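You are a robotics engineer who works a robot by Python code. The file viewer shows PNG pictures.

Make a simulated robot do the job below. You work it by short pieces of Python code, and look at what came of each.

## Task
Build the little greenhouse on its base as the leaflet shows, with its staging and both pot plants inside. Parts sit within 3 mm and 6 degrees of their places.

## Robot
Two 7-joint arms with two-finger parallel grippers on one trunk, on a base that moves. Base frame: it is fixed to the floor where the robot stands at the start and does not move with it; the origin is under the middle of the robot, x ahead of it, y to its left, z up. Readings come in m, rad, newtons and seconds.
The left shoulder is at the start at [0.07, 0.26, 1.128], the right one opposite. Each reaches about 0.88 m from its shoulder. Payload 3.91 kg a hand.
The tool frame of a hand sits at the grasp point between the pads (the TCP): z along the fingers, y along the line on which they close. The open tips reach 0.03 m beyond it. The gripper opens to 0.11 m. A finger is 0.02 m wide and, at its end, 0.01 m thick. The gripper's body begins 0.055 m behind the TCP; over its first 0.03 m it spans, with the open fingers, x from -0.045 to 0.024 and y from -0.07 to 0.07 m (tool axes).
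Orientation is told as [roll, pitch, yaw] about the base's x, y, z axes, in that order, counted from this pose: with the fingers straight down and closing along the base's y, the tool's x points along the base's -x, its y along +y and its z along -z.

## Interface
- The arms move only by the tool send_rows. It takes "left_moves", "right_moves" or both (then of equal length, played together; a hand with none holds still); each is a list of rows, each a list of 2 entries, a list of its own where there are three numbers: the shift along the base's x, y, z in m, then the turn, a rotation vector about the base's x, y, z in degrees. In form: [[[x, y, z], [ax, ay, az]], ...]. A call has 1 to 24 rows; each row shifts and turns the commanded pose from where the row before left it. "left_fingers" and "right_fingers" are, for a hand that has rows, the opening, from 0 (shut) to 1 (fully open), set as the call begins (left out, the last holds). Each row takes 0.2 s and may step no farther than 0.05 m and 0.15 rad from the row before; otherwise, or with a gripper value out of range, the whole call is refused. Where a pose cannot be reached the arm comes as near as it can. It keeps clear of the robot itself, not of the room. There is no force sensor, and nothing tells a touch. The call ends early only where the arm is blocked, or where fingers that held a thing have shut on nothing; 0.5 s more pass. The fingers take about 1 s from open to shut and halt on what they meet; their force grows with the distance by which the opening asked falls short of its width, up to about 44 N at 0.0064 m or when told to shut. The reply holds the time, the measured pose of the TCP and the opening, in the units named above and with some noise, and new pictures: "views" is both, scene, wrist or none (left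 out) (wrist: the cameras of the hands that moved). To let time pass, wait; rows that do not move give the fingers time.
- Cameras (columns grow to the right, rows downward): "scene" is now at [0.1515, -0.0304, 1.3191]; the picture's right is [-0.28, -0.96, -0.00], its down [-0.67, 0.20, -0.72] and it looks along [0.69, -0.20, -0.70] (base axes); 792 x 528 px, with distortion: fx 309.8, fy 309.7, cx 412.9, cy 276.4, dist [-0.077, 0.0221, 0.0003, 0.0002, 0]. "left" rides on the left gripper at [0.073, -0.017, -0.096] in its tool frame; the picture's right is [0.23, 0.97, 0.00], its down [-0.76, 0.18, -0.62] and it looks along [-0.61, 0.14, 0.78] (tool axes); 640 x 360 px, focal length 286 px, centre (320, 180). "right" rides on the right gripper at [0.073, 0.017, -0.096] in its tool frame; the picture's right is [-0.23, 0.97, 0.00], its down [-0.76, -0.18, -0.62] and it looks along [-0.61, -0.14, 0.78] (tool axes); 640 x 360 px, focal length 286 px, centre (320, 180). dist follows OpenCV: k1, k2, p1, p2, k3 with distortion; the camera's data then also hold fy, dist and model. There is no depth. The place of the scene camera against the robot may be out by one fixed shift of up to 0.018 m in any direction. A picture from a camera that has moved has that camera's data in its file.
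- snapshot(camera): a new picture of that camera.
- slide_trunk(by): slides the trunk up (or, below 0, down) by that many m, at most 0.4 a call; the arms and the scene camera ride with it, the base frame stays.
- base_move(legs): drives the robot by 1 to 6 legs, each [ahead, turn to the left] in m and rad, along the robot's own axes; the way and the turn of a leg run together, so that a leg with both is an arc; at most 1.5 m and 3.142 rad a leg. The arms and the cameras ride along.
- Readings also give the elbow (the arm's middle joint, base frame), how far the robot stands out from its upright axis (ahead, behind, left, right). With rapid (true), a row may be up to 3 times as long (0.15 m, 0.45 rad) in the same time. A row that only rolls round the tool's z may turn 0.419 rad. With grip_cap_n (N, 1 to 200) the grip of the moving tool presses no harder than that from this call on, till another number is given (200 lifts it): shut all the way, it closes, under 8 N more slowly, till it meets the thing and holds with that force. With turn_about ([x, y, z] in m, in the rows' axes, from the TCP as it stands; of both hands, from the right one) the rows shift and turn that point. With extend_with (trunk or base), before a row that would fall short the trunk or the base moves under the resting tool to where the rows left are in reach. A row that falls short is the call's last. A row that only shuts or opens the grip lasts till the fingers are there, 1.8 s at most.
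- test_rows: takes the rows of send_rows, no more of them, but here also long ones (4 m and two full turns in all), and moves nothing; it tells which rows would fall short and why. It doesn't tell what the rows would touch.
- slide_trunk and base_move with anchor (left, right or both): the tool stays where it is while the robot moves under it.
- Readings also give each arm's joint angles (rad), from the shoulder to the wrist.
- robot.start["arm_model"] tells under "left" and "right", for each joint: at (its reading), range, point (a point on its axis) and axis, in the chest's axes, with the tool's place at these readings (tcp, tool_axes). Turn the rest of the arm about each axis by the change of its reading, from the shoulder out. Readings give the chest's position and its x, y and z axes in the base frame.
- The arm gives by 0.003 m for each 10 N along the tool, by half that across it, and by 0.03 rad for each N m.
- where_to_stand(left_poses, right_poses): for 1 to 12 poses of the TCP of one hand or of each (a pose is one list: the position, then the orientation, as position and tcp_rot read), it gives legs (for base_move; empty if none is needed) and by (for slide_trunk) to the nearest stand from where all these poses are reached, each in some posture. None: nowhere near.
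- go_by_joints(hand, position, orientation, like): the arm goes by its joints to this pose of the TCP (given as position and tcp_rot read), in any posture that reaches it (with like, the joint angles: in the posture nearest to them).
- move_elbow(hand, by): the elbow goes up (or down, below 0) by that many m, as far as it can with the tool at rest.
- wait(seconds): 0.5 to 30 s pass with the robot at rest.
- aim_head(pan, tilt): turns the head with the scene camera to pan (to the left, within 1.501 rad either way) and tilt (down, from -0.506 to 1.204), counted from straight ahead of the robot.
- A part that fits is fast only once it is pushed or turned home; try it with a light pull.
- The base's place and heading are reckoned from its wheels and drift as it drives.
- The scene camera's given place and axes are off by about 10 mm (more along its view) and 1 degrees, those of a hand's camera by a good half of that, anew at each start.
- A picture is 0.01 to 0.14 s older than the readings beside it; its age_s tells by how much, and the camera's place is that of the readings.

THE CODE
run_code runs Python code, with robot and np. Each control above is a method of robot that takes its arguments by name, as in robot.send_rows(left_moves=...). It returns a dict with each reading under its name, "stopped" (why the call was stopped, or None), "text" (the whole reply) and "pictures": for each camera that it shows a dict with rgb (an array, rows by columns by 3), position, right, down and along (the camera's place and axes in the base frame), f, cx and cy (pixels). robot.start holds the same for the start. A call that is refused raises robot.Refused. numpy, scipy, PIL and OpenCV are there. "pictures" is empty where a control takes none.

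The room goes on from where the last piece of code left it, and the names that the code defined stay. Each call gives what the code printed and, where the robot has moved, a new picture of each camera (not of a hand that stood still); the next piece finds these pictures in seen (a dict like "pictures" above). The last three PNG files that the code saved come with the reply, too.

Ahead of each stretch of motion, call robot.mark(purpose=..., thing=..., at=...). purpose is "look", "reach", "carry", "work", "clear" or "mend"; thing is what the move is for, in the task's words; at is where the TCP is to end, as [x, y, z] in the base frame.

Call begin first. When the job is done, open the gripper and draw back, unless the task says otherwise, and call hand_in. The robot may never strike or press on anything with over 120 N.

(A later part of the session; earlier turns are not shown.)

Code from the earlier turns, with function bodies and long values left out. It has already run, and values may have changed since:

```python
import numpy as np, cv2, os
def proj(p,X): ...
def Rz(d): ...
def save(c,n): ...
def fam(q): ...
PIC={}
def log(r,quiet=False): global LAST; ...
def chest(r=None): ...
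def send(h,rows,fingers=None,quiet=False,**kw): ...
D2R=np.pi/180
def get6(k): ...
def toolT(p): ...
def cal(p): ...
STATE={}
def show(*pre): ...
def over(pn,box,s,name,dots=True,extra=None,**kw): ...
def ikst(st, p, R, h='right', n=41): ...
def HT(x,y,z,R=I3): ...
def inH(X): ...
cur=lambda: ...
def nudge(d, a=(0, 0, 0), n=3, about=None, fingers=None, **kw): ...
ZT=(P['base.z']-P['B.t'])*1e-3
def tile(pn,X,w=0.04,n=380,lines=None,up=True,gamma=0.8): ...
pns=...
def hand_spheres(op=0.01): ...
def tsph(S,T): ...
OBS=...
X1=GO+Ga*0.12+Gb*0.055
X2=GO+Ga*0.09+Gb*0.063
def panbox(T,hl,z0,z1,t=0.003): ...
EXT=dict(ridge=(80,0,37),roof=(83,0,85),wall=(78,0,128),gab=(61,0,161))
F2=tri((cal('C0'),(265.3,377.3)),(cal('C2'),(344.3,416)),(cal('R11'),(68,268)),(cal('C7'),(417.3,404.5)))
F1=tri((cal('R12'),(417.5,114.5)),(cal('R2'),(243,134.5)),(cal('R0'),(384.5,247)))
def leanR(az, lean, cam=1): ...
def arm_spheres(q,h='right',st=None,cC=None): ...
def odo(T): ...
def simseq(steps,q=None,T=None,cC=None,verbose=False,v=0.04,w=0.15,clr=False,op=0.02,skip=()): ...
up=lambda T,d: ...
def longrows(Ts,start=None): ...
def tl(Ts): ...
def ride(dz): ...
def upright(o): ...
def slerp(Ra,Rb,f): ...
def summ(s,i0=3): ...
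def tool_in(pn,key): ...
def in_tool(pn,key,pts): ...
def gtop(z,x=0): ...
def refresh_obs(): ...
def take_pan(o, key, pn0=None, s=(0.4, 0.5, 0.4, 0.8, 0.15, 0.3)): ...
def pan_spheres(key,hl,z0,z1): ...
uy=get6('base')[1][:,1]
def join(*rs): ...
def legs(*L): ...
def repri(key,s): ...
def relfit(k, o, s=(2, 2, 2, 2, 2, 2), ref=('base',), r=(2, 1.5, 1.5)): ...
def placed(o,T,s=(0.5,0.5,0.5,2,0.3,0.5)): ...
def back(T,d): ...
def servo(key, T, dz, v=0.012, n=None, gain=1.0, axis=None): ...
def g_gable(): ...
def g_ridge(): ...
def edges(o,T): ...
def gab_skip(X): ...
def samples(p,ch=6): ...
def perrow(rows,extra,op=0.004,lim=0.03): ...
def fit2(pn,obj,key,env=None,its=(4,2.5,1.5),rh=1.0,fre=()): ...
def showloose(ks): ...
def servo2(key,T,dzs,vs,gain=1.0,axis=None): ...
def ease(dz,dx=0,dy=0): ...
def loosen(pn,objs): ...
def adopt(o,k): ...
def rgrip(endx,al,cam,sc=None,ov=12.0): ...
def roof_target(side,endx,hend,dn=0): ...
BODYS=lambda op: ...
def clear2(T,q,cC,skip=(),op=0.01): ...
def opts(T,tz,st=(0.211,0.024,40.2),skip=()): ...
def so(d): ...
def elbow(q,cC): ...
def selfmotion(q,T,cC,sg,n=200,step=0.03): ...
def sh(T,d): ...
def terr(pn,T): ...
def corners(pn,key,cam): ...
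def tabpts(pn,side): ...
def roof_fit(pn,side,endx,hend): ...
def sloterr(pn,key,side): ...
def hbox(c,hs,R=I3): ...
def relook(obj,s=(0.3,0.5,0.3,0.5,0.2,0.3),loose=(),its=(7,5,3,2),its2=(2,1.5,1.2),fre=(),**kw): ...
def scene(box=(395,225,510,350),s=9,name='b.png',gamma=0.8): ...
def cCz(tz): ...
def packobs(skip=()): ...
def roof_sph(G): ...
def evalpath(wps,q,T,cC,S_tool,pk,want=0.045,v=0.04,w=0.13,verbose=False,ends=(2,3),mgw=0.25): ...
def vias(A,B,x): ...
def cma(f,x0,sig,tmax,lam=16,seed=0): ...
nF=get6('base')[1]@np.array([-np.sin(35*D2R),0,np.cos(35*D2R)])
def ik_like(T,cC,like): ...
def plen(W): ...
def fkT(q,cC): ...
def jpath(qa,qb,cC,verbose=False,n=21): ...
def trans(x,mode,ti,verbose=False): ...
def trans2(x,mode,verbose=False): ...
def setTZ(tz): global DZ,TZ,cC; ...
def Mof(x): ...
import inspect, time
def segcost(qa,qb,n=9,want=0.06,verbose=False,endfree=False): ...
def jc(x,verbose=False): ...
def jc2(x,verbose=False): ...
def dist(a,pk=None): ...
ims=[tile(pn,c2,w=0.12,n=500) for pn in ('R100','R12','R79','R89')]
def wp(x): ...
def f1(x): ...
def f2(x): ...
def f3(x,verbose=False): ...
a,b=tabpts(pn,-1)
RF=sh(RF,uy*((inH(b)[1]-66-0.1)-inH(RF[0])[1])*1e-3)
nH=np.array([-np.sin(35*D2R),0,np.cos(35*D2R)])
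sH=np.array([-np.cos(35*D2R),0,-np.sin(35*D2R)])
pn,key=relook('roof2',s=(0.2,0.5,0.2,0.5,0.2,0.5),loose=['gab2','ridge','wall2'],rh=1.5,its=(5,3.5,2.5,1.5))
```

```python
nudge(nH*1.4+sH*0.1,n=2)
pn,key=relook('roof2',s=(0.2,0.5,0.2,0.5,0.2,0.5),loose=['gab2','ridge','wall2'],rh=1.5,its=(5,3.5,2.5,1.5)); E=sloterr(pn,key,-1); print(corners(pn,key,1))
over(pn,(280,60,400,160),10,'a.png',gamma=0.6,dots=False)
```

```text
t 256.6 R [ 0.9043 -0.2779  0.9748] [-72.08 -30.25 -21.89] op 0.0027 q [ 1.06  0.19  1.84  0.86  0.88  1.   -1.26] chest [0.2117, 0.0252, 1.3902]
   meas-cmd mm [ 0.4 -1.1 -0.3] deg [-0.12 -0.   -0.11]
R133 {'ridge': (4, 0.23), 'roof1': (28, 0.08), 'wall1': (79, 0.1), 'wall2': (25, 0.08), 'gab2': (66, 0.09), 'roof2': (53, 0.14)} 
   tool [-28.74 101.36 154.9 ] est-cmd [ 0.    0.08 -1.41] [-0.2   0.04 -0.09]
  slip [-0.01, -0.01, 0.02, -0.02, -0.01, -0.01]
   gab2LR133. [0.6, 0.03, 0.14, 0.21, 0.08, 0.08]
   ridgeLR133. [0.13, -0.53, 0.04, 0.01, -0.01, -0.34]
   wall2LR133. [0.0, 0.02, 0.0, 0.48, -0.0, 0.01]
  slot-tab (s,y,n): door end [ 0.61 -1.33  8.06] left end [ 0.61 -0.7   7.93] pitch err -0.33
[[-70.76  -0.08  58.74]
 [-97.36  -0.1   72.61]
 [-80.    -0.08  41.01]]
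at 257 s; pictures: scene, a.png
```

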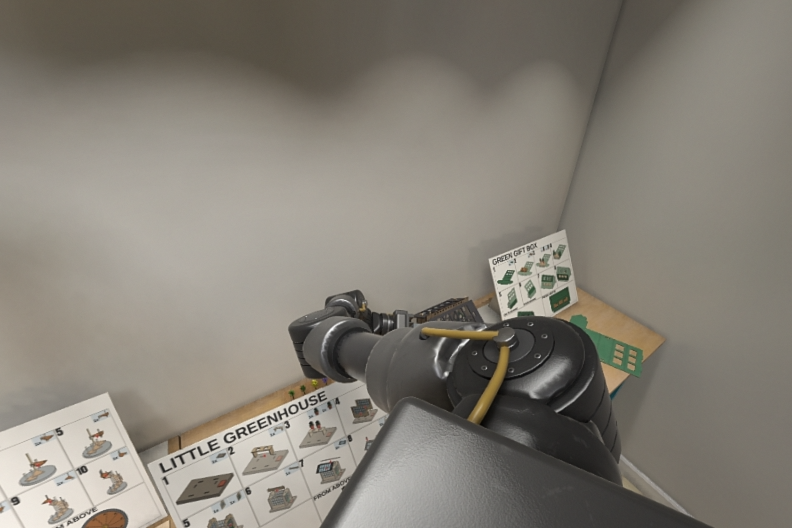

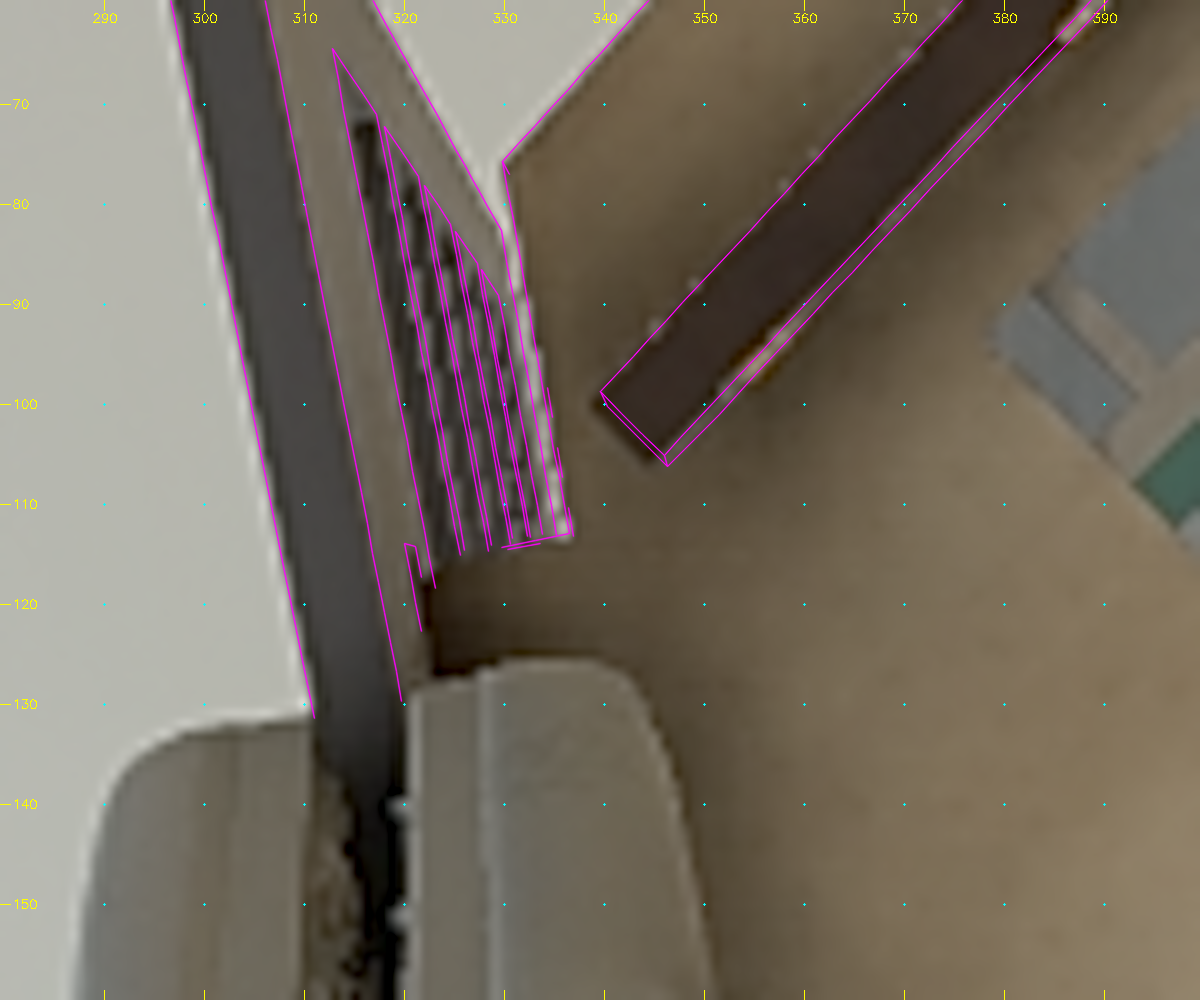

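```python
Rb=get6('st3')[1].T@get6('base')[1]
steps=[-nH*0.6-sH*0.6+[0,0.4,0],-nH*1.2-sH*0.2+[0,0.1,0],-nH*1.5,-nH*1.5]
send('right',[[(Rb@np.array(d)*1e-3).tolist(),[0,0,0]] for d in steps])
pn,key=relook('roof2',s=(0.2,0.7,0.2,0.5,0.2,0.7),loose=['gab2','ridge','wall2'],rh=1.5,its=(5,3.5,2.5,1.5)); E=sloterr(pn,key,-1); print(corners(pn,key,1))
over(pn,(280,60,400,160),10,'a.png',gamma=0.6,dots=False)
```

```text
t 257.8 R [ 0.9071 -0.2757  0.9697] [-71.96 -30.19 -21.89] op 0.0027 q [ 1.06  0.2   1.86  0.83  0.87  1.03 -1.25] chest [0.212, 0.0249, 1.3903]
   meas-cmd mm [-0.3 -0.  -1. ] deg [-0.03  0.06 -0.06]
Traceback (most recent call last):
  File "code219", line 4, in <module>
    pn,key=relook('roof2',s=(0.2,0.7,0.2,0.5,0.2,0.7),loose=['gab2','ridge','wall2'],rh=1.5,its=(5,3.5,2.5,1.5)); E=sloterr(pn,key,-1); print(corners(pn,key,1))
           ~~~~~~^^^^^^^^^^^^^^^^^^^^^^^^^^^^^^^^^^^^^^^^^^^^^^^^^^^^^^^^^^^^^^^^^^^^^^^^^^^^^^^^^^^^^^^^^^^^^^^
  File "code169", line 13, in relook
    fit2(pn,obj,key,fre=ks+list(fre),its=its2,**kw)
    ~~~~^^^^^^^^^^^^^^^^^^^^^^^^^^^^^^^^^^^^^^^^^^^
  File "code136", line 9, in fit2
    p=PIC[pn]; ts,Rs=odo(toolT(p)); print(pn,{k[2]:(c[k[2]][0],round(float(np.median(np.abs(b()))),2)) for k,b in BLK.items() if k[0]==pn and k[1]=='edge'},'\n   tool',inH(toolT(p)[0]).round(2),'est-cmd',((ts-p['cmd'][0])*1e3).round(2),np.degrees(rv(Rs@p['cmd'][1].T)).round(2))
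                                                    ~^^^^^^
KeyError: 'ridge'
at 258 s; pictures: scene, right
```

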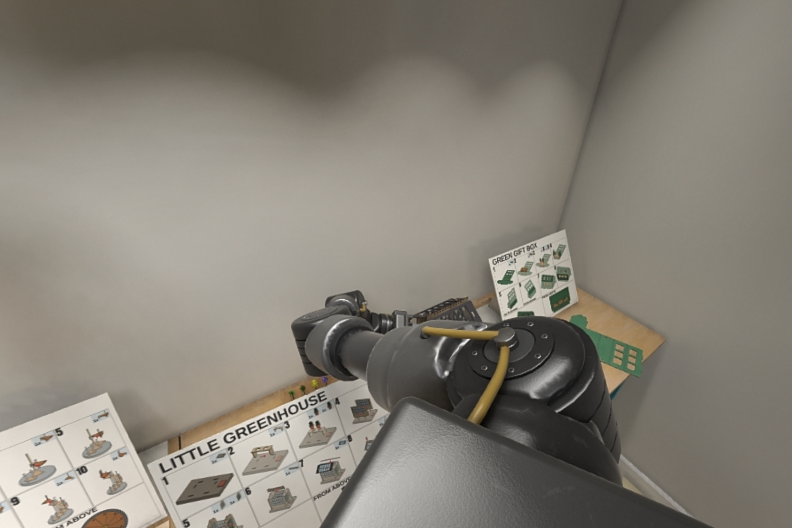

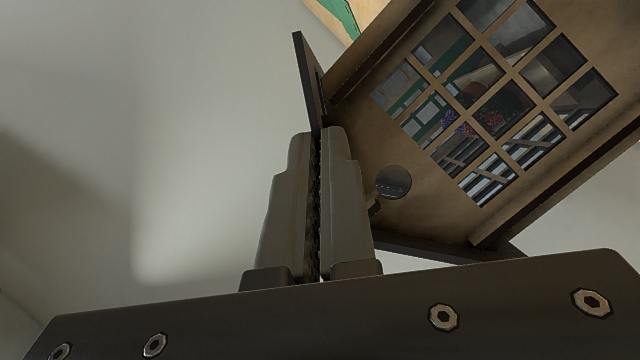

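```python
exec(inspect.getsource(fit2).replace("c[k[2]][0]","c.get(k[2],[0])[0]"))
pn=cur(); key=STATE['roof2']; fit2(pn,'roof2',key,fre=['%sL%s.'%(o,pn) for o in('gab2','wall2')],its=(2,1.5,1.2),rh=1.5); E=sloterr(pn,key,-1); print(corners(pn,key,1))
over(pn,(270,20,420,220),6,'a.png',gamma=0.6)
```

```text
R134 {'roof1': (24, 0.17), 'wall1': (80, 0.1), 'wall2': (42, 0.17), 'gab2': (66, 0.09), 'roof2': (49, 0.14)} 
   tool [-25.94 102.31 151.42] est-cmd [-0.68  0.42 -1.42] [-0.21  0.08 -0.06]
  slot-tab (s,y,n): door end [ 0.19 -0.36  3.51] left end [ 0.26 -0.16  3.55] pitch err -0.41
[[-70.73  -0.1   58.73]
 [-97.32  -0.12  72.61]
 [-79.98  -0.09  41.  ]]
at 258 s; pictures: a.png
```

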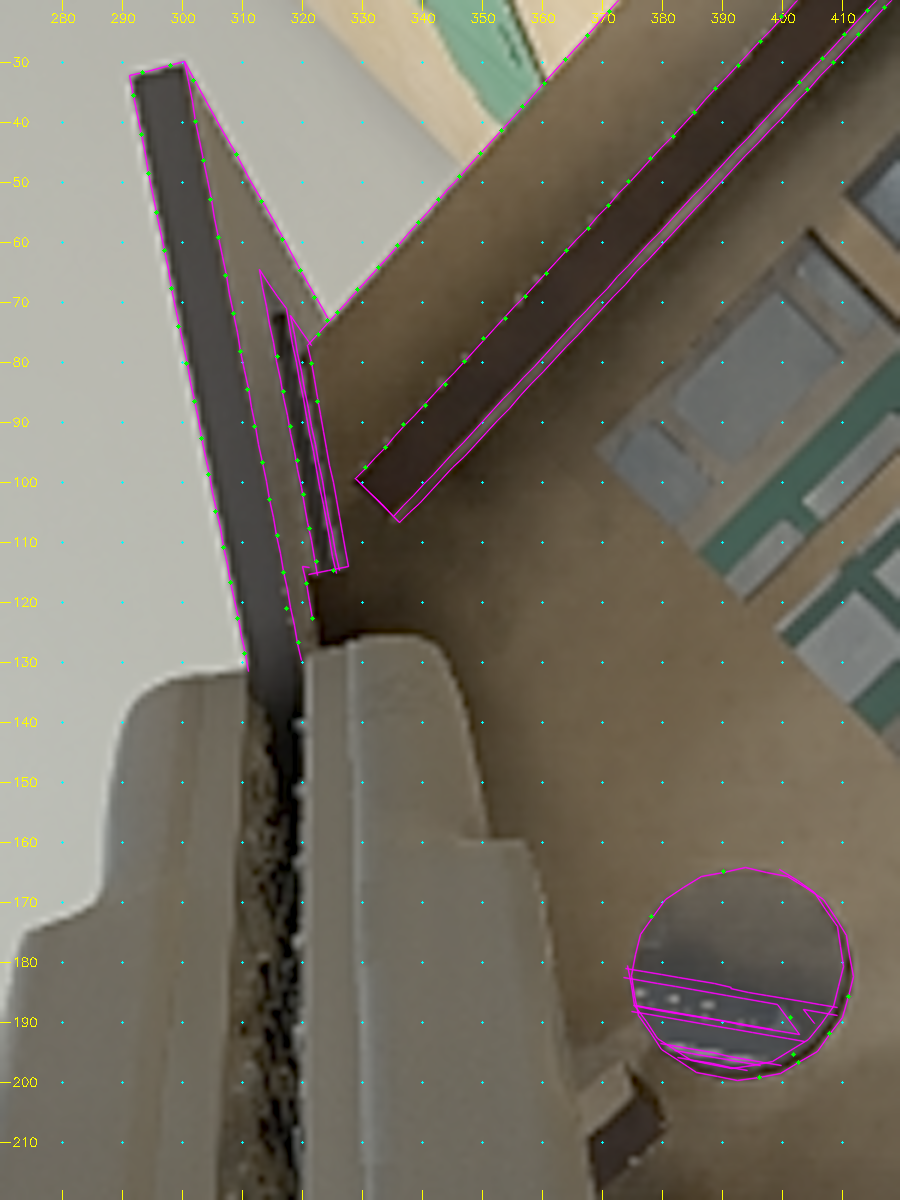

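```python
nudge(-nH*5.6-sH*0.3,n=3)
pn,key=relook('roof2',s=(0.2,0.7,0.2,0.5,0.2,0.7),loose=['gab2','wall2'],rh=1.5,its=(5,3.5,2.5,1.5)); E=sloterr(pn,key,-1); print(corners(pn,key,1))
over(pn,(270,20,420,220),6,'a.png',gamma=0.6); scene((385,275,500,360),9)
```

```text
t 258.8 R [ 0.9094 -0.2752  0.9679] [-72.19 -30.42 -21.94] op 0.0027 q [ 1.06  0.23  1.89  0.78  0.86  1.07 -1.25] chest [0.2109, 0.0242, 1.391]
   meas-cmd mm [-1.2 -1.   1.2] deg [-0.27 -0.09 -0.23]
R135 {'roof1': (20, 0.49), 'wall1': (83, 0.27), 'wall2': (54, 0.51), 'gab2': (82, 0.17), 'roof2': (35, 0.08)} 
   tool [-24.65 101.91 149.06] est-cmd [-2.73 -0.39  0.64] [-0.23 -0.21 -0.26]
  slip [-0.01, -0.02, 0.0, 0.08, -0.01, -0.06]
   gab2LR135. [-0.04, 0.2, 0.44, 0.21, 0.01, 0.03]
   wall2LR135. [-0.1, 0.16, -0.0, -0.08, -0.01, -0.31]
  slot-tab (s,y,n): door end [ 0.85 -0.71  1.38] left end [ 0.17 -0.28  0.13] pitch err -0.05
[[-70.72  -0.08  58.74]
 [-97.31  -0.11  72.62]
 [-79.97  -0.11  41.01]]
at 259 s; pictures: scene, a.png, b.png
```

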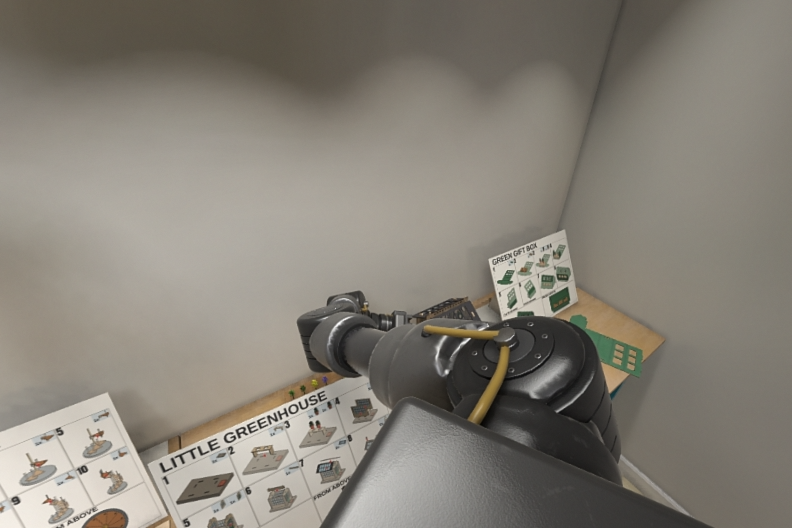

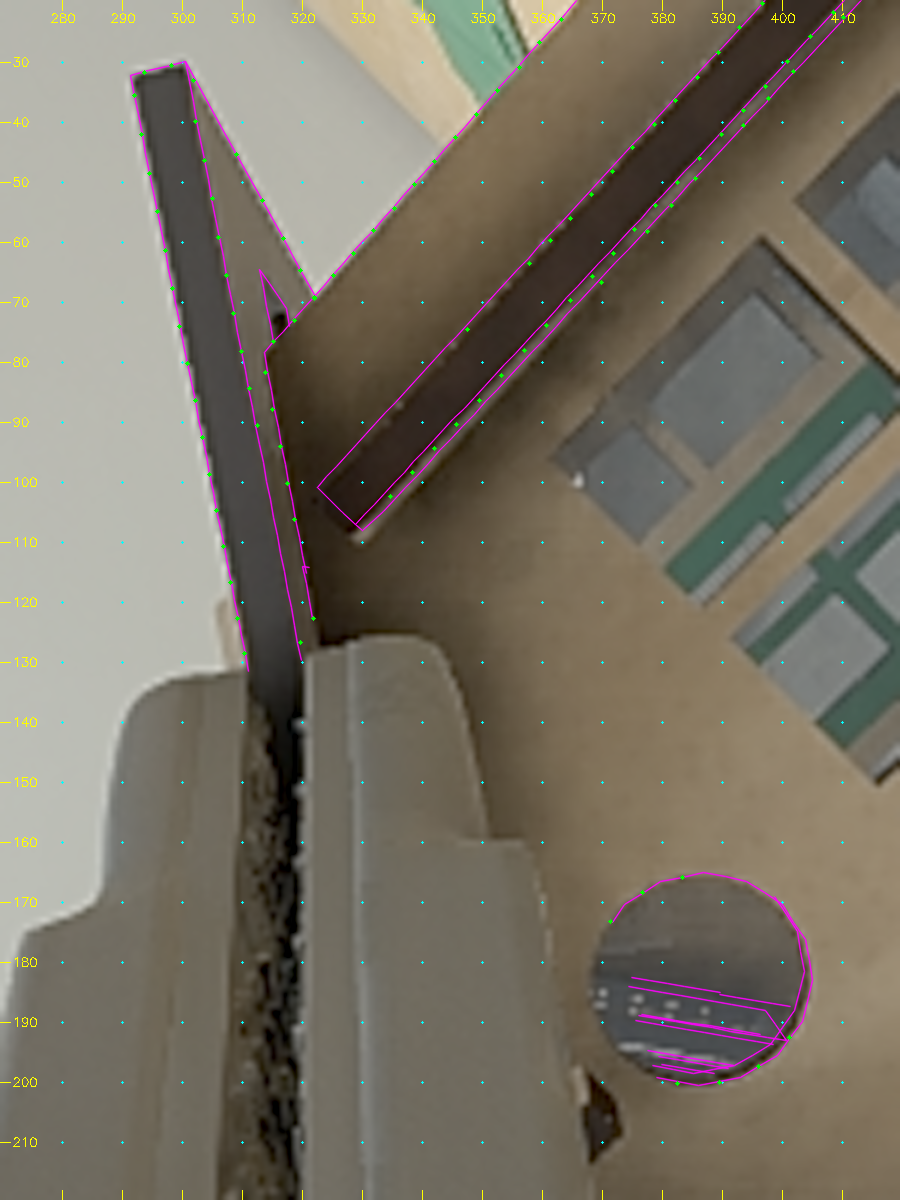

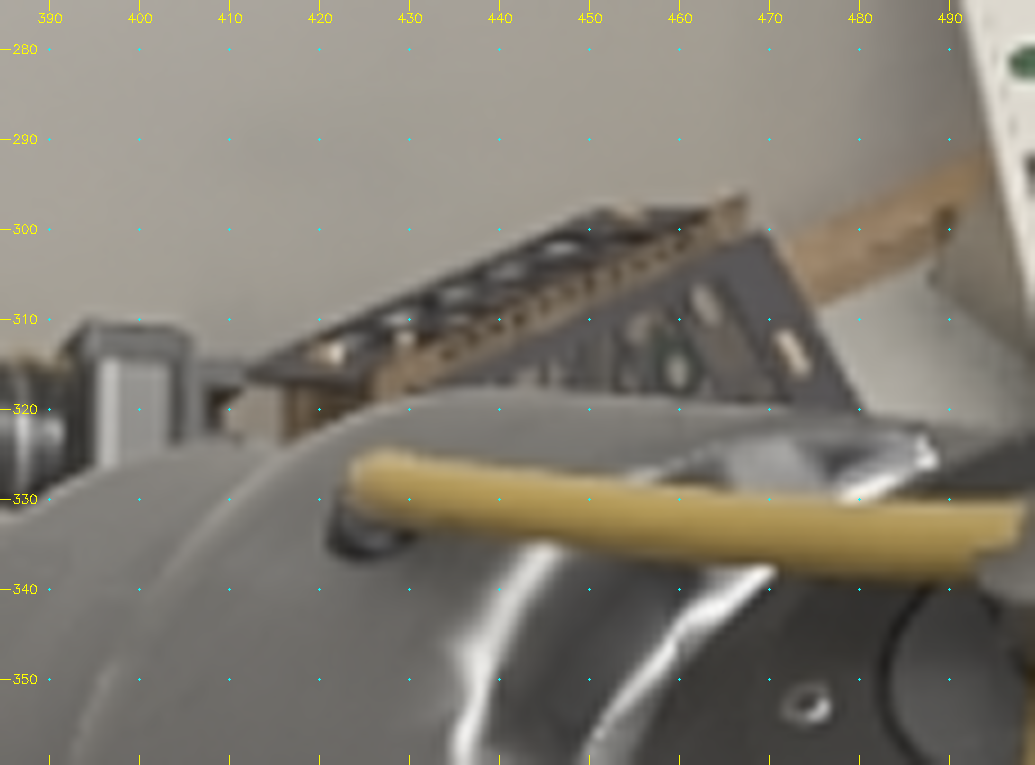

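```python
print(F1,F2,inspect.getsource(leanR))
X1=np.r_[F1[:2],ZT+0.012]
pns=['R124','R127','R122','R79','R89','R115','R50','R69']
ims=[tile(p_,X1,w=0.02,n=380) for p_ in pns]; save(np.vstack([np.hstack(ims[:4]),np.hstack(ims[4:])]),'a.png')
X2=np.r_[F2[:2],ZT+0.012]; vis=[]
for p_,p in PIC.items():
    try:
        c=cal(p_); uv=proj(c,X2[None]).ravel(); h,w=p['rgb'].shape[:2]; d=X2-c['position']
        if 10<uv[0]<w-10 and 10<uv[1]<h-10 and d@np.array(c['along'])>0: vis.append((p_,uv.round(0),round(np.linalg.norm(d),2)))
    except Exception as e: pass
print(vis)
```

```text
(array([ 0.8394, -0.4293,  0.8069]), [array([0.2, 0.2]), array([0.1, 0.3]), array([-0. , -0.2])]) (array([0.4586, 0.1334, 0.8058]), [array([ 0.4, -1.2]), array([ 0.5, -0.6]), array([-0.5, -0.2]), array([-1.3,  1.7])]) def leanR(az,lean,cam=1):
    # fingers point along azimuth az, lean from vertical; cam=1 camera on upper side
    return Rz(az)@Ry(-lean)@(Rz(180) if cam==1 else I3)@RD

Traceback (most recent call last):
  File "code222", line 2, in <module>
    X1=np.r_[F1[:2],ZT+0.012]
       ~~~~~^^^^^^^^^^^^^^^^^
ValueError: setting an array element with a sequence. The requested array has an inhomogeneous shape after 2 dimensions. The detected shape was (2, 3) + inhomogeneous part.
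at 259 s; pictures: none, as the robot has not moved
```

```python
X1=np.r_[F1[0][:2],ZT+0.012]
pns=['R124','R127','R122','R79','R89','R115','R50','R69']
ims=[tile(p_,X1,w=0.02,n=380) for p_ in pns]; save(np.vstack([np.hstack(ims[:4]),np.hstack(ims[4:])]),'a.png')
X2=np.r_[F2[0][:2],ZT+0.012]; vis=[]
for p_,p in PIC.items():
    try:
        c=cal(p_); uv=proj(c,X2[None]).ravel(); h,w=p['rgb'].shape[:2]; d=X2-c['position']
        if 10<uv[0]<w-10 and 10<uv[1]<h-10 and d@np.array(c['along'])>0: vis.append((p_,uv.round(0),round(np.linalg.norm(d),2)))
    except Exception as e: pass
print(vis)
ims=[tile(v[0],X2,w=0.06,n=380) for v in vis[:8]]; 
if ims: save(np.hstack(ims[:4]) if len(ims)<8 else np.vstack([np.hstack(ims[:4]),np.hstack(ims[4:])]),'b.png')
```

```text
[('C0', array([265., 374.]), np.float64(0.62)), ('C1', array([277., 392.]), np.float64(0.68)), ('C2', array([344., 414.]), np.float64(0.63)), ('R3', array([520., 237.]), np.float64(0.57)), ('C3', array([344., 414.]), np.float64(0.63)), ('R4', array([486., 310.]), np.float64(0.49)), ('C4', array([345., 414.]), np.float64(0.63)), ('C5', array([345., 414.]), np.float64(0.63)), ('R6', array([301., 324.]), np.float64(0.51)), ('R7', array([300., 325.]), np.float64(0.52)), ('C7', array([416., 405.]), np.float64(0.62)), ('R11', array([ 66., 269.]), np.float64(0.72)), ('R12', array([104., 310.]), np.float64(0.76)), ('R25', array([404.,  44.]), np.float64(0.36)), ('R26', array([437.,  48.]), np.float64(0.37)), ('R27', array([392., 283.]), np.float64(0.34)), ('R28', array([401., 330.]), np.float64(0.32)), ('R29', array([401., 330.]), np.float64(0.32)), ('R41', array([604., 345.]), np.float64(0.81)), ('R42', array([601., 345.]), np.float64(0.81)), ('R53', array([608., 305.]), np.float64(0.83)), ('R54', array([626., 333.]),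 np.float64(0.81)), ('R55', array([626., 333.]), np.float64(0.82)), ('R56', array([630., 339.]), np.float64(0.81)), ('R59', array([626., 335.]), np.float64(0.81)), ('R60', array([627., 336.]), np.float64(0.82)), ('R70', array([566., 332.]), np.float64(0.77)), ('R71', array([570., 341.]), np.float64(0.77)), ('R72', array([574., 348.]), np.float64(0.77)), ('R74', array([574., 348.]), np.float64(0.77)), ('R75', array([576., 350.]), np.float64(0.76)), ('R76', array([574., 347.]), np.float64(0.77)), ('R102', array([572., 297.]), np.float64(0.82)), ('R103', array([575., 302.]), np.float64(0.81)), ('R104', array([578., 307.]), np.float64(0.81)), ('R105', array([572., 304.]), np.float64(0.81)), ('R106', array([578., 308.]), np.float64(0.81)), ('R107', array([577., 309.]), np.float64(0.81)), ('R108', array([580., 312.]), np.float64(0.81)), ('R109', array([583., 316.]), np.float64(0.8)), ('R110', array([580., 313.]), np.float64(0.8))]
at 259 s; pictures: a.png, b.png
```

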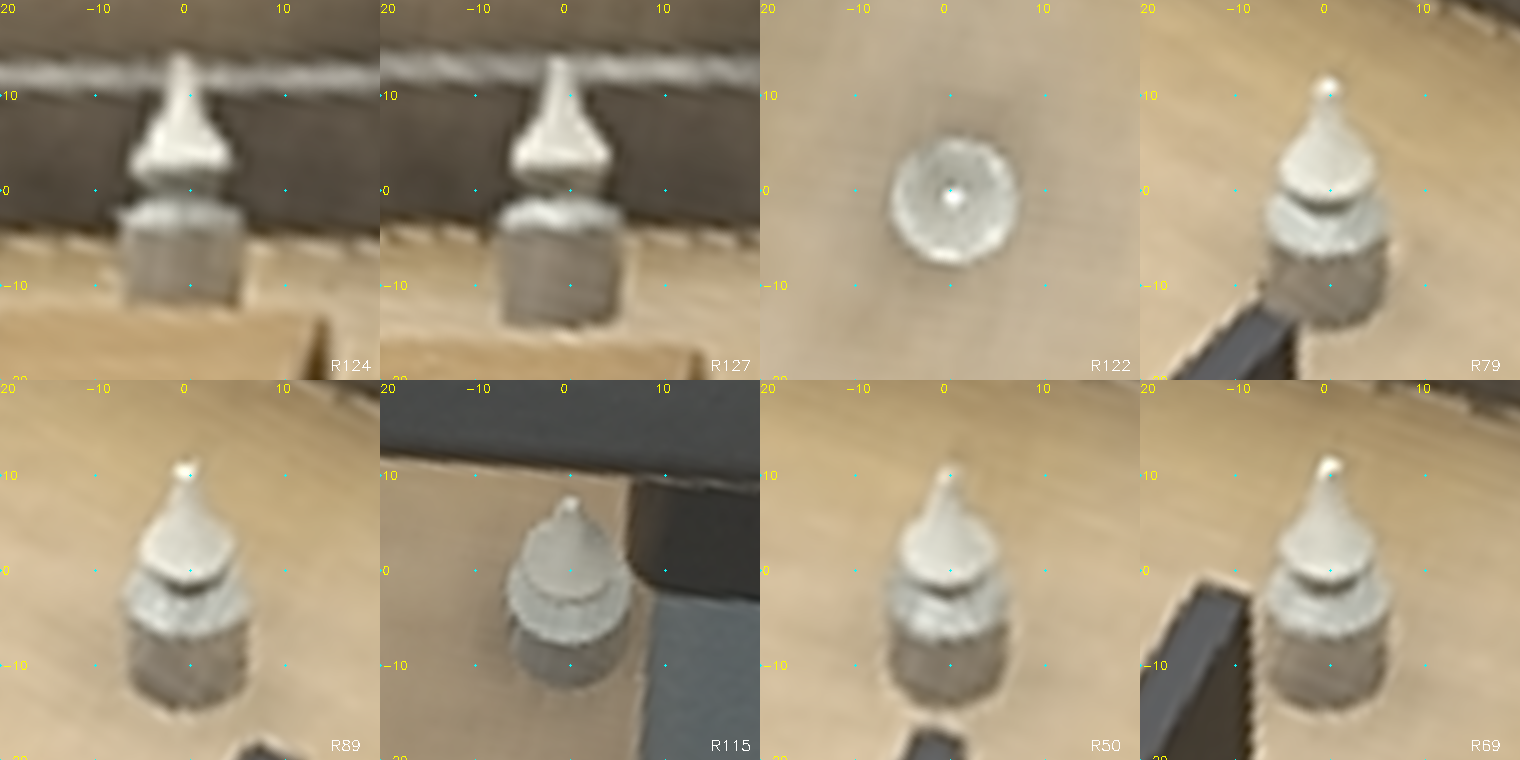

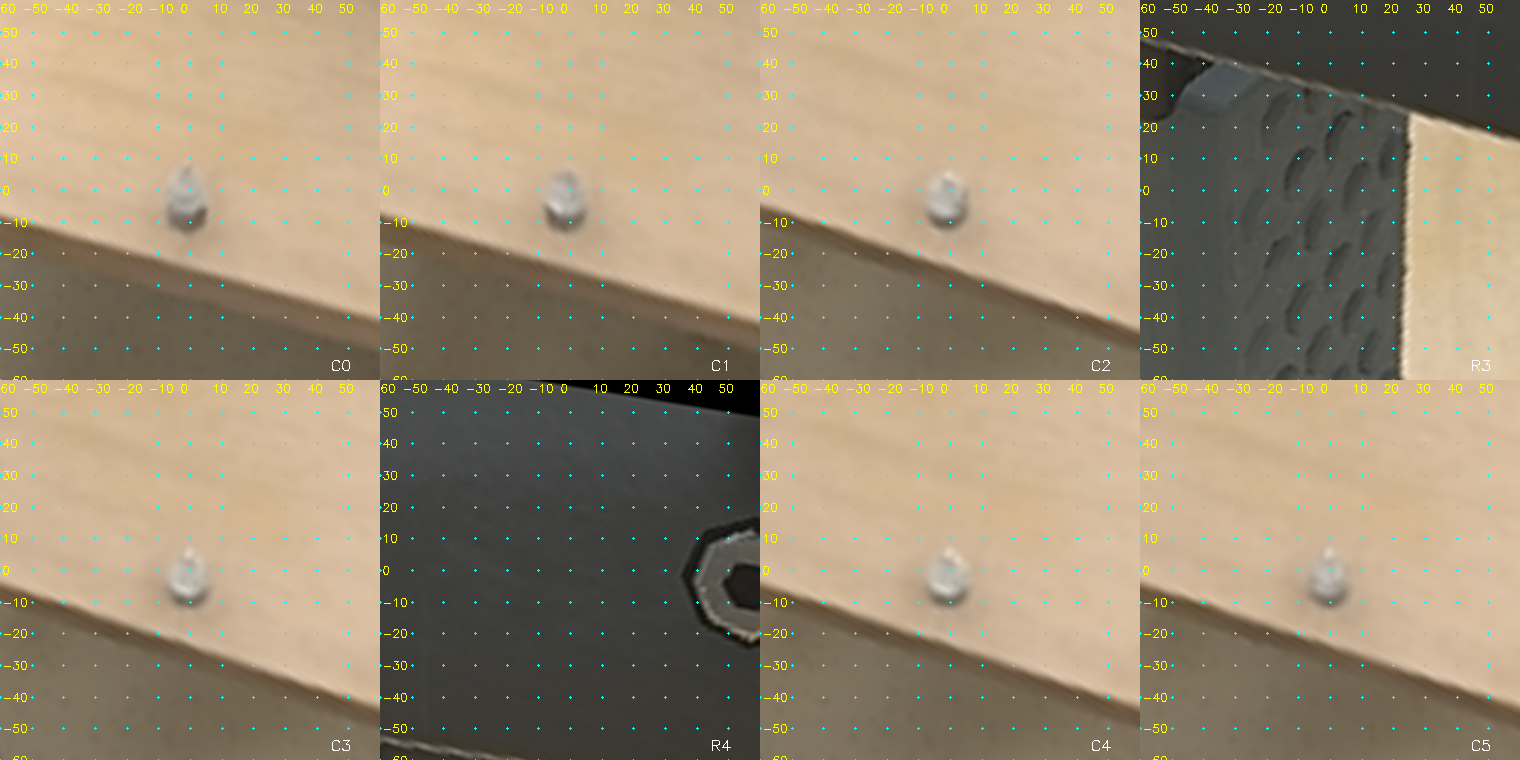

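```python
OBS['roof2']=panbox(RF,*EXT['roof']); pkA=packobs()
FP={'F1':np.r_[F1[0][:2],ZT],'F2':np.r_[F2[0][:2],ZT],'pegD':HT(0,-65.5,172.2)[0],'pegL':HT(0,66.5,172.2)[0]}
def finT(X,az,lean,cam,xo=0.0):
    R=leanR(az+10.85,lean,cam); l=np.radians(lean)
    # lowest tip corner 2.5 mm above the foot's bottom; finial axis through the tip's middle region
    tip=X+[0,0,0.0025+0.009*np.sin(l)]+Rz(az+10.85)@[0.006*np.sin(l)+xo,0,0]; return (tip-R[:,2]*0.03,R)
def bestq(T,tz):
    out={}
    cc=cCz(tz)
    for mg,q,e in ikst((0.211,0.0245,40.4,tz),*odo(T),n=21):
        f=fam(q)[0]+('+' if q[2]>0 else '-'); c=dist(np.r_[tsph(BODYS(0.02),T),arm_spheres(q,cC=cc)],pkA)[0]; sc=min(mg,c*12,q[3]-0.35)
        if f not in out or sc>out[f][0]: out[f]=(sc,q)
    return out
for tz in (1.39,):
  for lean,cam in [(0,1),(20,1),(40,1),(20,-1),(40,-1)]:
    print('tz',tz,'lean',lean,'cam',cam)
    for nm,X in FP.items():
        s=''
        for az in range(-180,180,30):
            o=bestq(finT(X,az,lean,cam),tz); g=[(f,v) for f,v in o.items() if v[0]>0.15 and f[0] in 'BC']
            if g: s+=' %d:'%az+','.join('%s%.2f'%(f,v[0]) for f,v in g)
        print('   ',nm,s)
```

```text
tz 1.39 lean 0 cam 1
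    F1 
    F2  -180:C-0.31 -150:C-0.31 -120:C-0.31 -90:C-0.31 -60:C-0.31 -30:C-0.31 0:C-0.31 30:C-0.31 60:C-0.31 90:C-0.31 120:C-0.31 150:C-0.31
    pegD  -180:C+0.25,B-0.25,B+0.16 -150:C+0.25,B-0.25,B+0.22 -120:C+0.25,B-0.25,B+0.22 -90:C+0.25,B-0.25,B+0.22 -60:C+0.25,B-0.25,B+0.22 -30:C+0.25,B-0.25,B+0.22 0:B-0.25,C+0.25,B+0.22 30:B-0.25,C+0.25,B+0.22 60:C+0.25,B+0.22,B-0.25 90:C+0.25,B+0.22 120:C+0.25,B-0.25,B+0.22 150:C+0.25,B-0.25,B+0.22
    pegL  -180:B-0.31 -150:B+0.37,B-0.31 -120:B+0.45,B-0.31 -90:B+0.45,B-0.31 -60:B+0.45,B-0.31 -30:B+0.45,B-0.31 0:B+0.28,B-0.28 30:B+0.32,B-0.31 60:B+0.45,B-0.31 90:B+0.45,B-0.20 120:B+0.45 150:B+0.45,B-0.31
tz 1.39 lean 20 cam 1
    F1 
    F2  -180:C-0.28 -120:C-0.27 -90:C-0.18 0:C-0.26 30:C-0.45 60:C-0.50 90:C-0.51 120:C-0.45 150:C-0.52
    pegD  -150:C+0.22 -120:B+0.43,C+0.28,B-0.15 -90:B+0.58,C-0.31,C+0.31 -60:C+0.57,B+0.46 -30:C+0.46,B+0.31 0:C+0.41,B+0.34 30:B+0.38,C+0.25 60:B-0.27,C+0.21
    pegL  -180:B+0.18 -150:B+0.25 -120:B+0.46,B-0.16 -90:B+0.60,C+0.45,C-0.16 -60:C+0.60,C-0.31 -30:C+0.49 0:C+0.45 30:C+0.36,B+0.30 60:B+0.35 90:B+0.16 120:B-0.25
tz 1.39 lean 40 cam 1
    F1 
    F2  -150:B-0.17 -120:B-0.16 30:C-0.23 60:C-0.25 90:C-0.47 120:C-0.44 150:C-0.25
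    pegD  -120:B+0.30,C+0.24,C-0.24 -90:B+0.58,C+0.58,C-0.16 -60:C+0.55 -30:C+0.64 0:C+0.45 30:B+0.42,C+0.24
    pegL  -120:B+0.32 -90:B+0.54,C+0.45 -60:C+0.52,C-0.16 -30:C+0.60 0:C+0.46 30:C+0.45,B+0.33 60:B+0.33 90:B-0.28
tz 1.39 lean 20 cam -1
    F1  0:B-0.32,C+0.32,C-0.32
    F2  -180:C-0.21 -150:C-0.33 -120:C-0.31 -90:C-0.18 0:C-0.26 30:C-0.45 60:C-0.51 90:C-0.52 120:C-0.45 150:C-0.43
    pegD  -120:B+0.37,C+0.28,B-0.15 -90:B+0.58,C+0.31 -60:C+0.57,B+0.46 -30:C+0.42 0:C+0.31,B+0.26 30:B+0.38,C+0.25 60:B-0.27,C+0.21
    pegL  -120:B+0.39,B-0.16 -90:B+0.60,C+0.45,C-0.16 -60:C+0.60 -30:C+0.43 0:C+0.31 30:C+0.36,B+0.30 60:B+0.35 90:B-0.42,B+0.16 120:B-0.25
tz 1.39 lean 40 cam -1
    F1 
    F2  -120:B-0.16 30:C-0.45 60:C-0.34 90:C-0.29,C+0.29 120:C-0.29
    pegD  -120:B+0.24,C-0.24,C+0.24 -90:B+0.23,C+0.23,C-0.16 -60:C+0.50 -30:C+0.71 0:C+0.45 30:B+0.42,C+0.24
    pegL  -120:B+0.25 -90:B+0.54,C+0.45 -60:C+0.52,C-0.16 -30:C+0.60 0:C+0.46 30:C+0.45,B+0.33 60:B+0.45 90:B-0.23
at 259 s; pictures: none, as the robot has not moved
```

```python
LEAN=16
def finT(X,az,lean=None,cam=-1,zc=0.0016):
    lean=LEAN if lean is None else lean; R=leanR(az+10.85,lean,cam); l=np.radians(lean)
    tip=X+[0,0,zc+0.010*np.sin(l)]+Rz(az+10.85)@[0.0035,0,0]; return (tip-R[:,2]*0.03,R)
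HS2=hand_spheres(0.026)
for lean in (10,13,16,20):
    print(lean,[(az,'%d %s'%(lambda c:(c[0]*1e3,c[1]))(dist(tsph(HS2,finT(FP['F1'],az,lean)),packobs(('table',))))) for az in (-20,-10,0,10,20)])
q0=np.array(LAST['right_joint angles']); cC=chest(); T0=toolT(PIC[pn]); Tb=sh(T0,uy*0.026+nF*0.001)
def chain(order,azs,verbose=False):
    st=[odo(Tb),odo(sh(Tb,nF*0.05+uy*0.005))]
    for (f,g),(a1,a2) in zip(order,azs):
        A=finT(FP[f],a1); B=finT(FP[g],a2)
        if f=='F2':
            mid=(HT(-330,250,230)[0],slerp(A[1],B[1],0.5)); st+=[odo(mid),odo(up(A,0.06)),odo(A),odo(up(A,0.06)),odo(mid)]
        else: st+=[odo(up(A,0.13)),odo(A),odo(up(A,0.2))]
        st+=[odo(up(B,0.03)),odo(B),odo(up(B,0.04))]
    return simseq(st,verbose=verbose,clr=verbose,skip=('table',))
for order,azs in (((('F1','pegD'),('F2','pegL')),((-5,-25),(60,0))),((('F2','pegL'),('F1','pegD')),((60,0),(-5,-25)))):
    print(order); s=chain(order,azs,True)
```

```text
10 [(-20, '6 roof2'), (-10, '12 roof2'), (0, '18 roof2'), (10, '12 roof2'), (20, '6 roof2')]
13 [(-20, '9 roof2'), (-10, '16 roof2'), (0, '23 roof2'), (10, '17 roof2'), (20, '9 roof2')]
16 [(-20, '12 roof2'), (-10, '20 roof2'), (0, '24 yellow'), (10, '21 roof2'), (20, '13 roof2')]
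20 [(-20, '17 roof2'), (-10, '25 roof2'), (0, '23 yellow'), (10, '22 yellow'), (20, '19 roof2')]
(('F1', 'pegD'), ('F2', 'pegL'))
   [ 0.903 -0.249  0.968] tz 1.39 True marg 0.58 [ 1.08  0.18  1.9   0.82  0.87  1.09 -1.22] Bi elbow [0.74 0.01 1.21] (np.float64(0.014478852401877577), 'roof2')
   [ 0.874 -0.25   1.009] tz 1.39 True marg 0.41 [ 1.06  0.01  1.67  1.16  0.97  0.85 -1.29] Bi elbow [0.7  0.06 1.2 ] (np.float64(0.01674562599154659), 'roof2')
   [ 0.833 -0.432  0.964] tz 1.39 False marg 0.01 [ 0.94  0.72  1.93  1.3   1.46 -0.72 -2.99] Ci elbow [ 0.77 -0.2   1.23] (np.float64(0.017911293802945583), 'gab2t-1')
   [ 0.833 -0.432  0.834] tz 1.39 False marg 0.01 [ 0.72  0.66  2.19  1.05  1.08 -0.79 -2.71] Ci elbow [ 0.73 -0.21  1.17] (np.float64(0.020456784537742835), 'roof2')
   [ 0.832 -0.432  1.034] tz 1.39 False marg 0.01 [ 1.17  0.77  1.82  1.34  1.46 -0.5  -2.99] Ci elbow [ 0.79 -0.2   1.29] (np.float64(0.020432545659295524), 'roof2')
   [ 0.959 -0.433  1.054] tz 1.39 False marg 0.01 [ 1.38  0.81  1.76  1.1   1.29 -0.32 -2.5 ] Ci elbow [ 0.8  -0.2   1.34] (np.float64(0.027246245876275277), 'gab1peg')
   [ 0.959 -0.433  1.024] tz 1.39 True marg 0.23 [ 1.32  0.81  1.85  1.06  1.23 -0.33 -2.46] Ci elbow [ 0.8  -0.2   1.32] (np.float64(0.0030508347179247176), 'ridge')
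   [ 0.959 -0.433  1.064] tz 1.39 True marg 0.15 [ 1.41  0.8   1.74  1.11  1.31 -0.31 -2.51] Ci elbow [ 0.8  -0.2   1.35] (np.float64(0.03674002658150902), 'gab1peg')
   [ 0.581 -0.186  1.048] tz 1.39 False marg 0.01 [ 0.93 -0.06  2.56  2.5  -0.74 -2.   -1.94] Co elbow [0.65 0.06 1.14] (np.float64(0.039204402195648), 'gab1peg')
   [0.455 0.127 0.894] tz 1.39 False marg 0.01 [ 1.01 -0.39  2.56  2.5  -0.96 -2.   -2.03] Co elbow [0.57 0.16 1.18] (np.float64(0.060015610686226656), 'leaf')
   [0.456 0.127 0.834] tz 1.39 False marg 0.01 [ 0.71 -0.39  2.56  1.81 -1.46 -1.86 -1.46] Co elbow [0.51 0.11 1.1 ] (np.float64(0.06976509962053329), 'leaf')
   [0.455 0.127 0.894] tz 1.39 False marg 0.01 [ 0.86 -0.39  2.56  2.01 -1.46 -2.   -1.44] Co elbow [0.54 0.13 1.14] (np.float64(0.06973734189820333), 'leaf')
   [ 0.581 -0.186  1.048] tz 1.39 False marg 0.01 [ 0.93 -0.06  2.56  2.5  -0.74 -2.   -1.94] Co elbow [0.65 0.06 1.14] (np.float64(0.05354139475014917), 'leaf')
   [ 0.934 -0.306  1.054] tz 1.39 False marg 0.01 [ 0.35  0.42  1.08  1.66  0.1  -1.97 -0.71] Ci elbow [ 0.65 -0.18  1.08] (np.float64(0.02737606265378758), 'gab2peg')
   [ 0.934 -0.306  1.024] tz 1.39 True marg 0.12 [ 0.34  0.39  1.1   1.62  0.1  -1.89 -0.72] Ci elbow [ 0.64 -0.18  1.08] (np.float64(0.0031769248834246653), 'ridge')
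   [ 0.934 -0.306  1.064] tz 1.39 True marg 0.01 [ 0.36  0.43  1.07  1.68  0.1  -1.99 -0.7 ] Ci elbow [ 0.65 -0.18  1.09] (np.float64(0.036827382601834484), 'gab2peg')
(('F2', 'pegL'), ('F1', 'pegD'))
   [ 0.903 -0.249  0.968] tz 1.39 True marg 0.58 [ 1.08  0.18  1.9   0.82  0.87  1.09 -1.22] Bi elbow [0.74 0.01 1.21] (np.float64(0.014478852401877577), 'roof2')
   [ 0.874 -0.25   1.009] tz 1.39 True marg 0.41 [ 1.06  0.01  1.67  1.16  0.97  0.85 -1.29] Bi elbow [0.7  0.06 1.2 ] (np.float64(0.01674562599154659), 'roof2')
   [ 0.581 -0.186  1.048] tz 1.39 False marg 0.01 [ 0.93 -0.06  2.56  2.5  -0.75 -2.   -1.94] Co elbow [0.65 0.06 1.14] (np.float64(-0.010269809507940793), 'leaf')
   [0.455 0.127 0.894] tz 1.39 False marg 0.01 [ 1.01 -0.39  2.56  2.5  -0.96 -2.   -2.03] Co elbow [0.57 0.16 1.18] (np.float64(0.06001555563384897), 'leaf')
   [0.456 0.127 0.834] tz 1.39 False marg 0.01 [ 0.71 -0.39  2.56  1.81 -1.46 -1.86 -1.46] Co elbow [0.51 0.11 1.1 ] (np.float64(0.06976509962053275), 'leaf')
   [0.455 0.127 0.894] tz 1.39 False marg 0.01 [ 0.86 -0.39  2.56  2.01 -1.46 -2.   -1.44] Co elbow [0.54 0.13 1.14] (np.float64(0.06973734189819995), 'leaf')
   [ 0.581 -0.186  1.048] tz 1.39 False marg 0.01 [ 0.93 -0.06  2.56  2.5  -0.74 -2.   -1.94] Co elbow [0.65 0.06 1.14] (np.float64(0.0535413947501482), 'leaf')
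   [ 0.934 -0.306  1.054] tz 1.39 False marg 0.01 [ 0.35  0.42  1.08  1.66  0.1  -1.97 -0.71] Ci elbow [ 0.65 -0.18  1.08] (np.float64(0.02737606265378758), 'gab2peg')
   [ 0.934 -0.306  1.024] tz 1.39 True marg 0.12 [ 0.34  0.39  1.1   1.62  0.1  -1.89 -0.72] Ci elbow [ 0.64 -0.18  1.08] (np.float64(0.0031769248834246653), 'ridge')
   [ 0.934 -0.306  1.064] tz 1.39 True marg 0.01 [ 0.36  0.43  1.07  1.68  0.1  -1.99 -0.7 ] Ci elbow [ 0.65 -0.18  1.09] (np.float64(0.036827382601834484), 'gab2peg')
   [ 0.833 -0.432  0.964] tz 1.39 True marg 0.02 [ 0.22  0.36  1.52  1.6   0.08 -1.81 -1.02] Ci elbow [ 0.6  -0.2   1.06] (np.float64(0.02775377640655207), 'roof2')
   [ 0.833 -0.432  0.834] tz 1.39 True marg 0.24 [ 0.23  0.33  1.63  1.24  0.05 -1.41 -1.09] Ci elbow [ 0.59 -0.19  1.05] (np.float64(0.020456784537742835), 'roof2')
   [ 0.832 -0.432  1.034] tz 1.39 True marg 0.01 [ 0.24  0.43  1.5   1.73  0.04 -2.   -0.95] Ci elbow [ 0.61 -0.22  1.07] (np.float64(0.020432545659295524), 'roof2')
   [ 0.959 -0.433  1.054] tz 1.39 True marg 0.03 [ 0.31  0.65  1.15  1.34  0.18 -1.78 -0.46] Ci elbow [ 0.67 -0.26  1.12] (np.float64(0.027246245876275277), 'gab1peg')
   [ 0.959 -0.433  1.024] tz 1.39 True marg 0.30 [ 0.3   0.62  1.17  1.29  0.18 -1.7  -0.48] Ci elbow [ 0.66 -0.25  1.12] (np.float64(0.0030508347179247176), 'ridge')
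   [ 0.959 -0.433  1.064] tz 1.39 True marg 0.20 [ 0.31  0.66  1.15  1.35  0.18 -1.8  -0.46] Ci elbow [ 0.67 -0.26  1.13] (np.float64(0.03674002658150902), 'gab1peg')
at 259 s; pictures: none, as the robot has not moved
```

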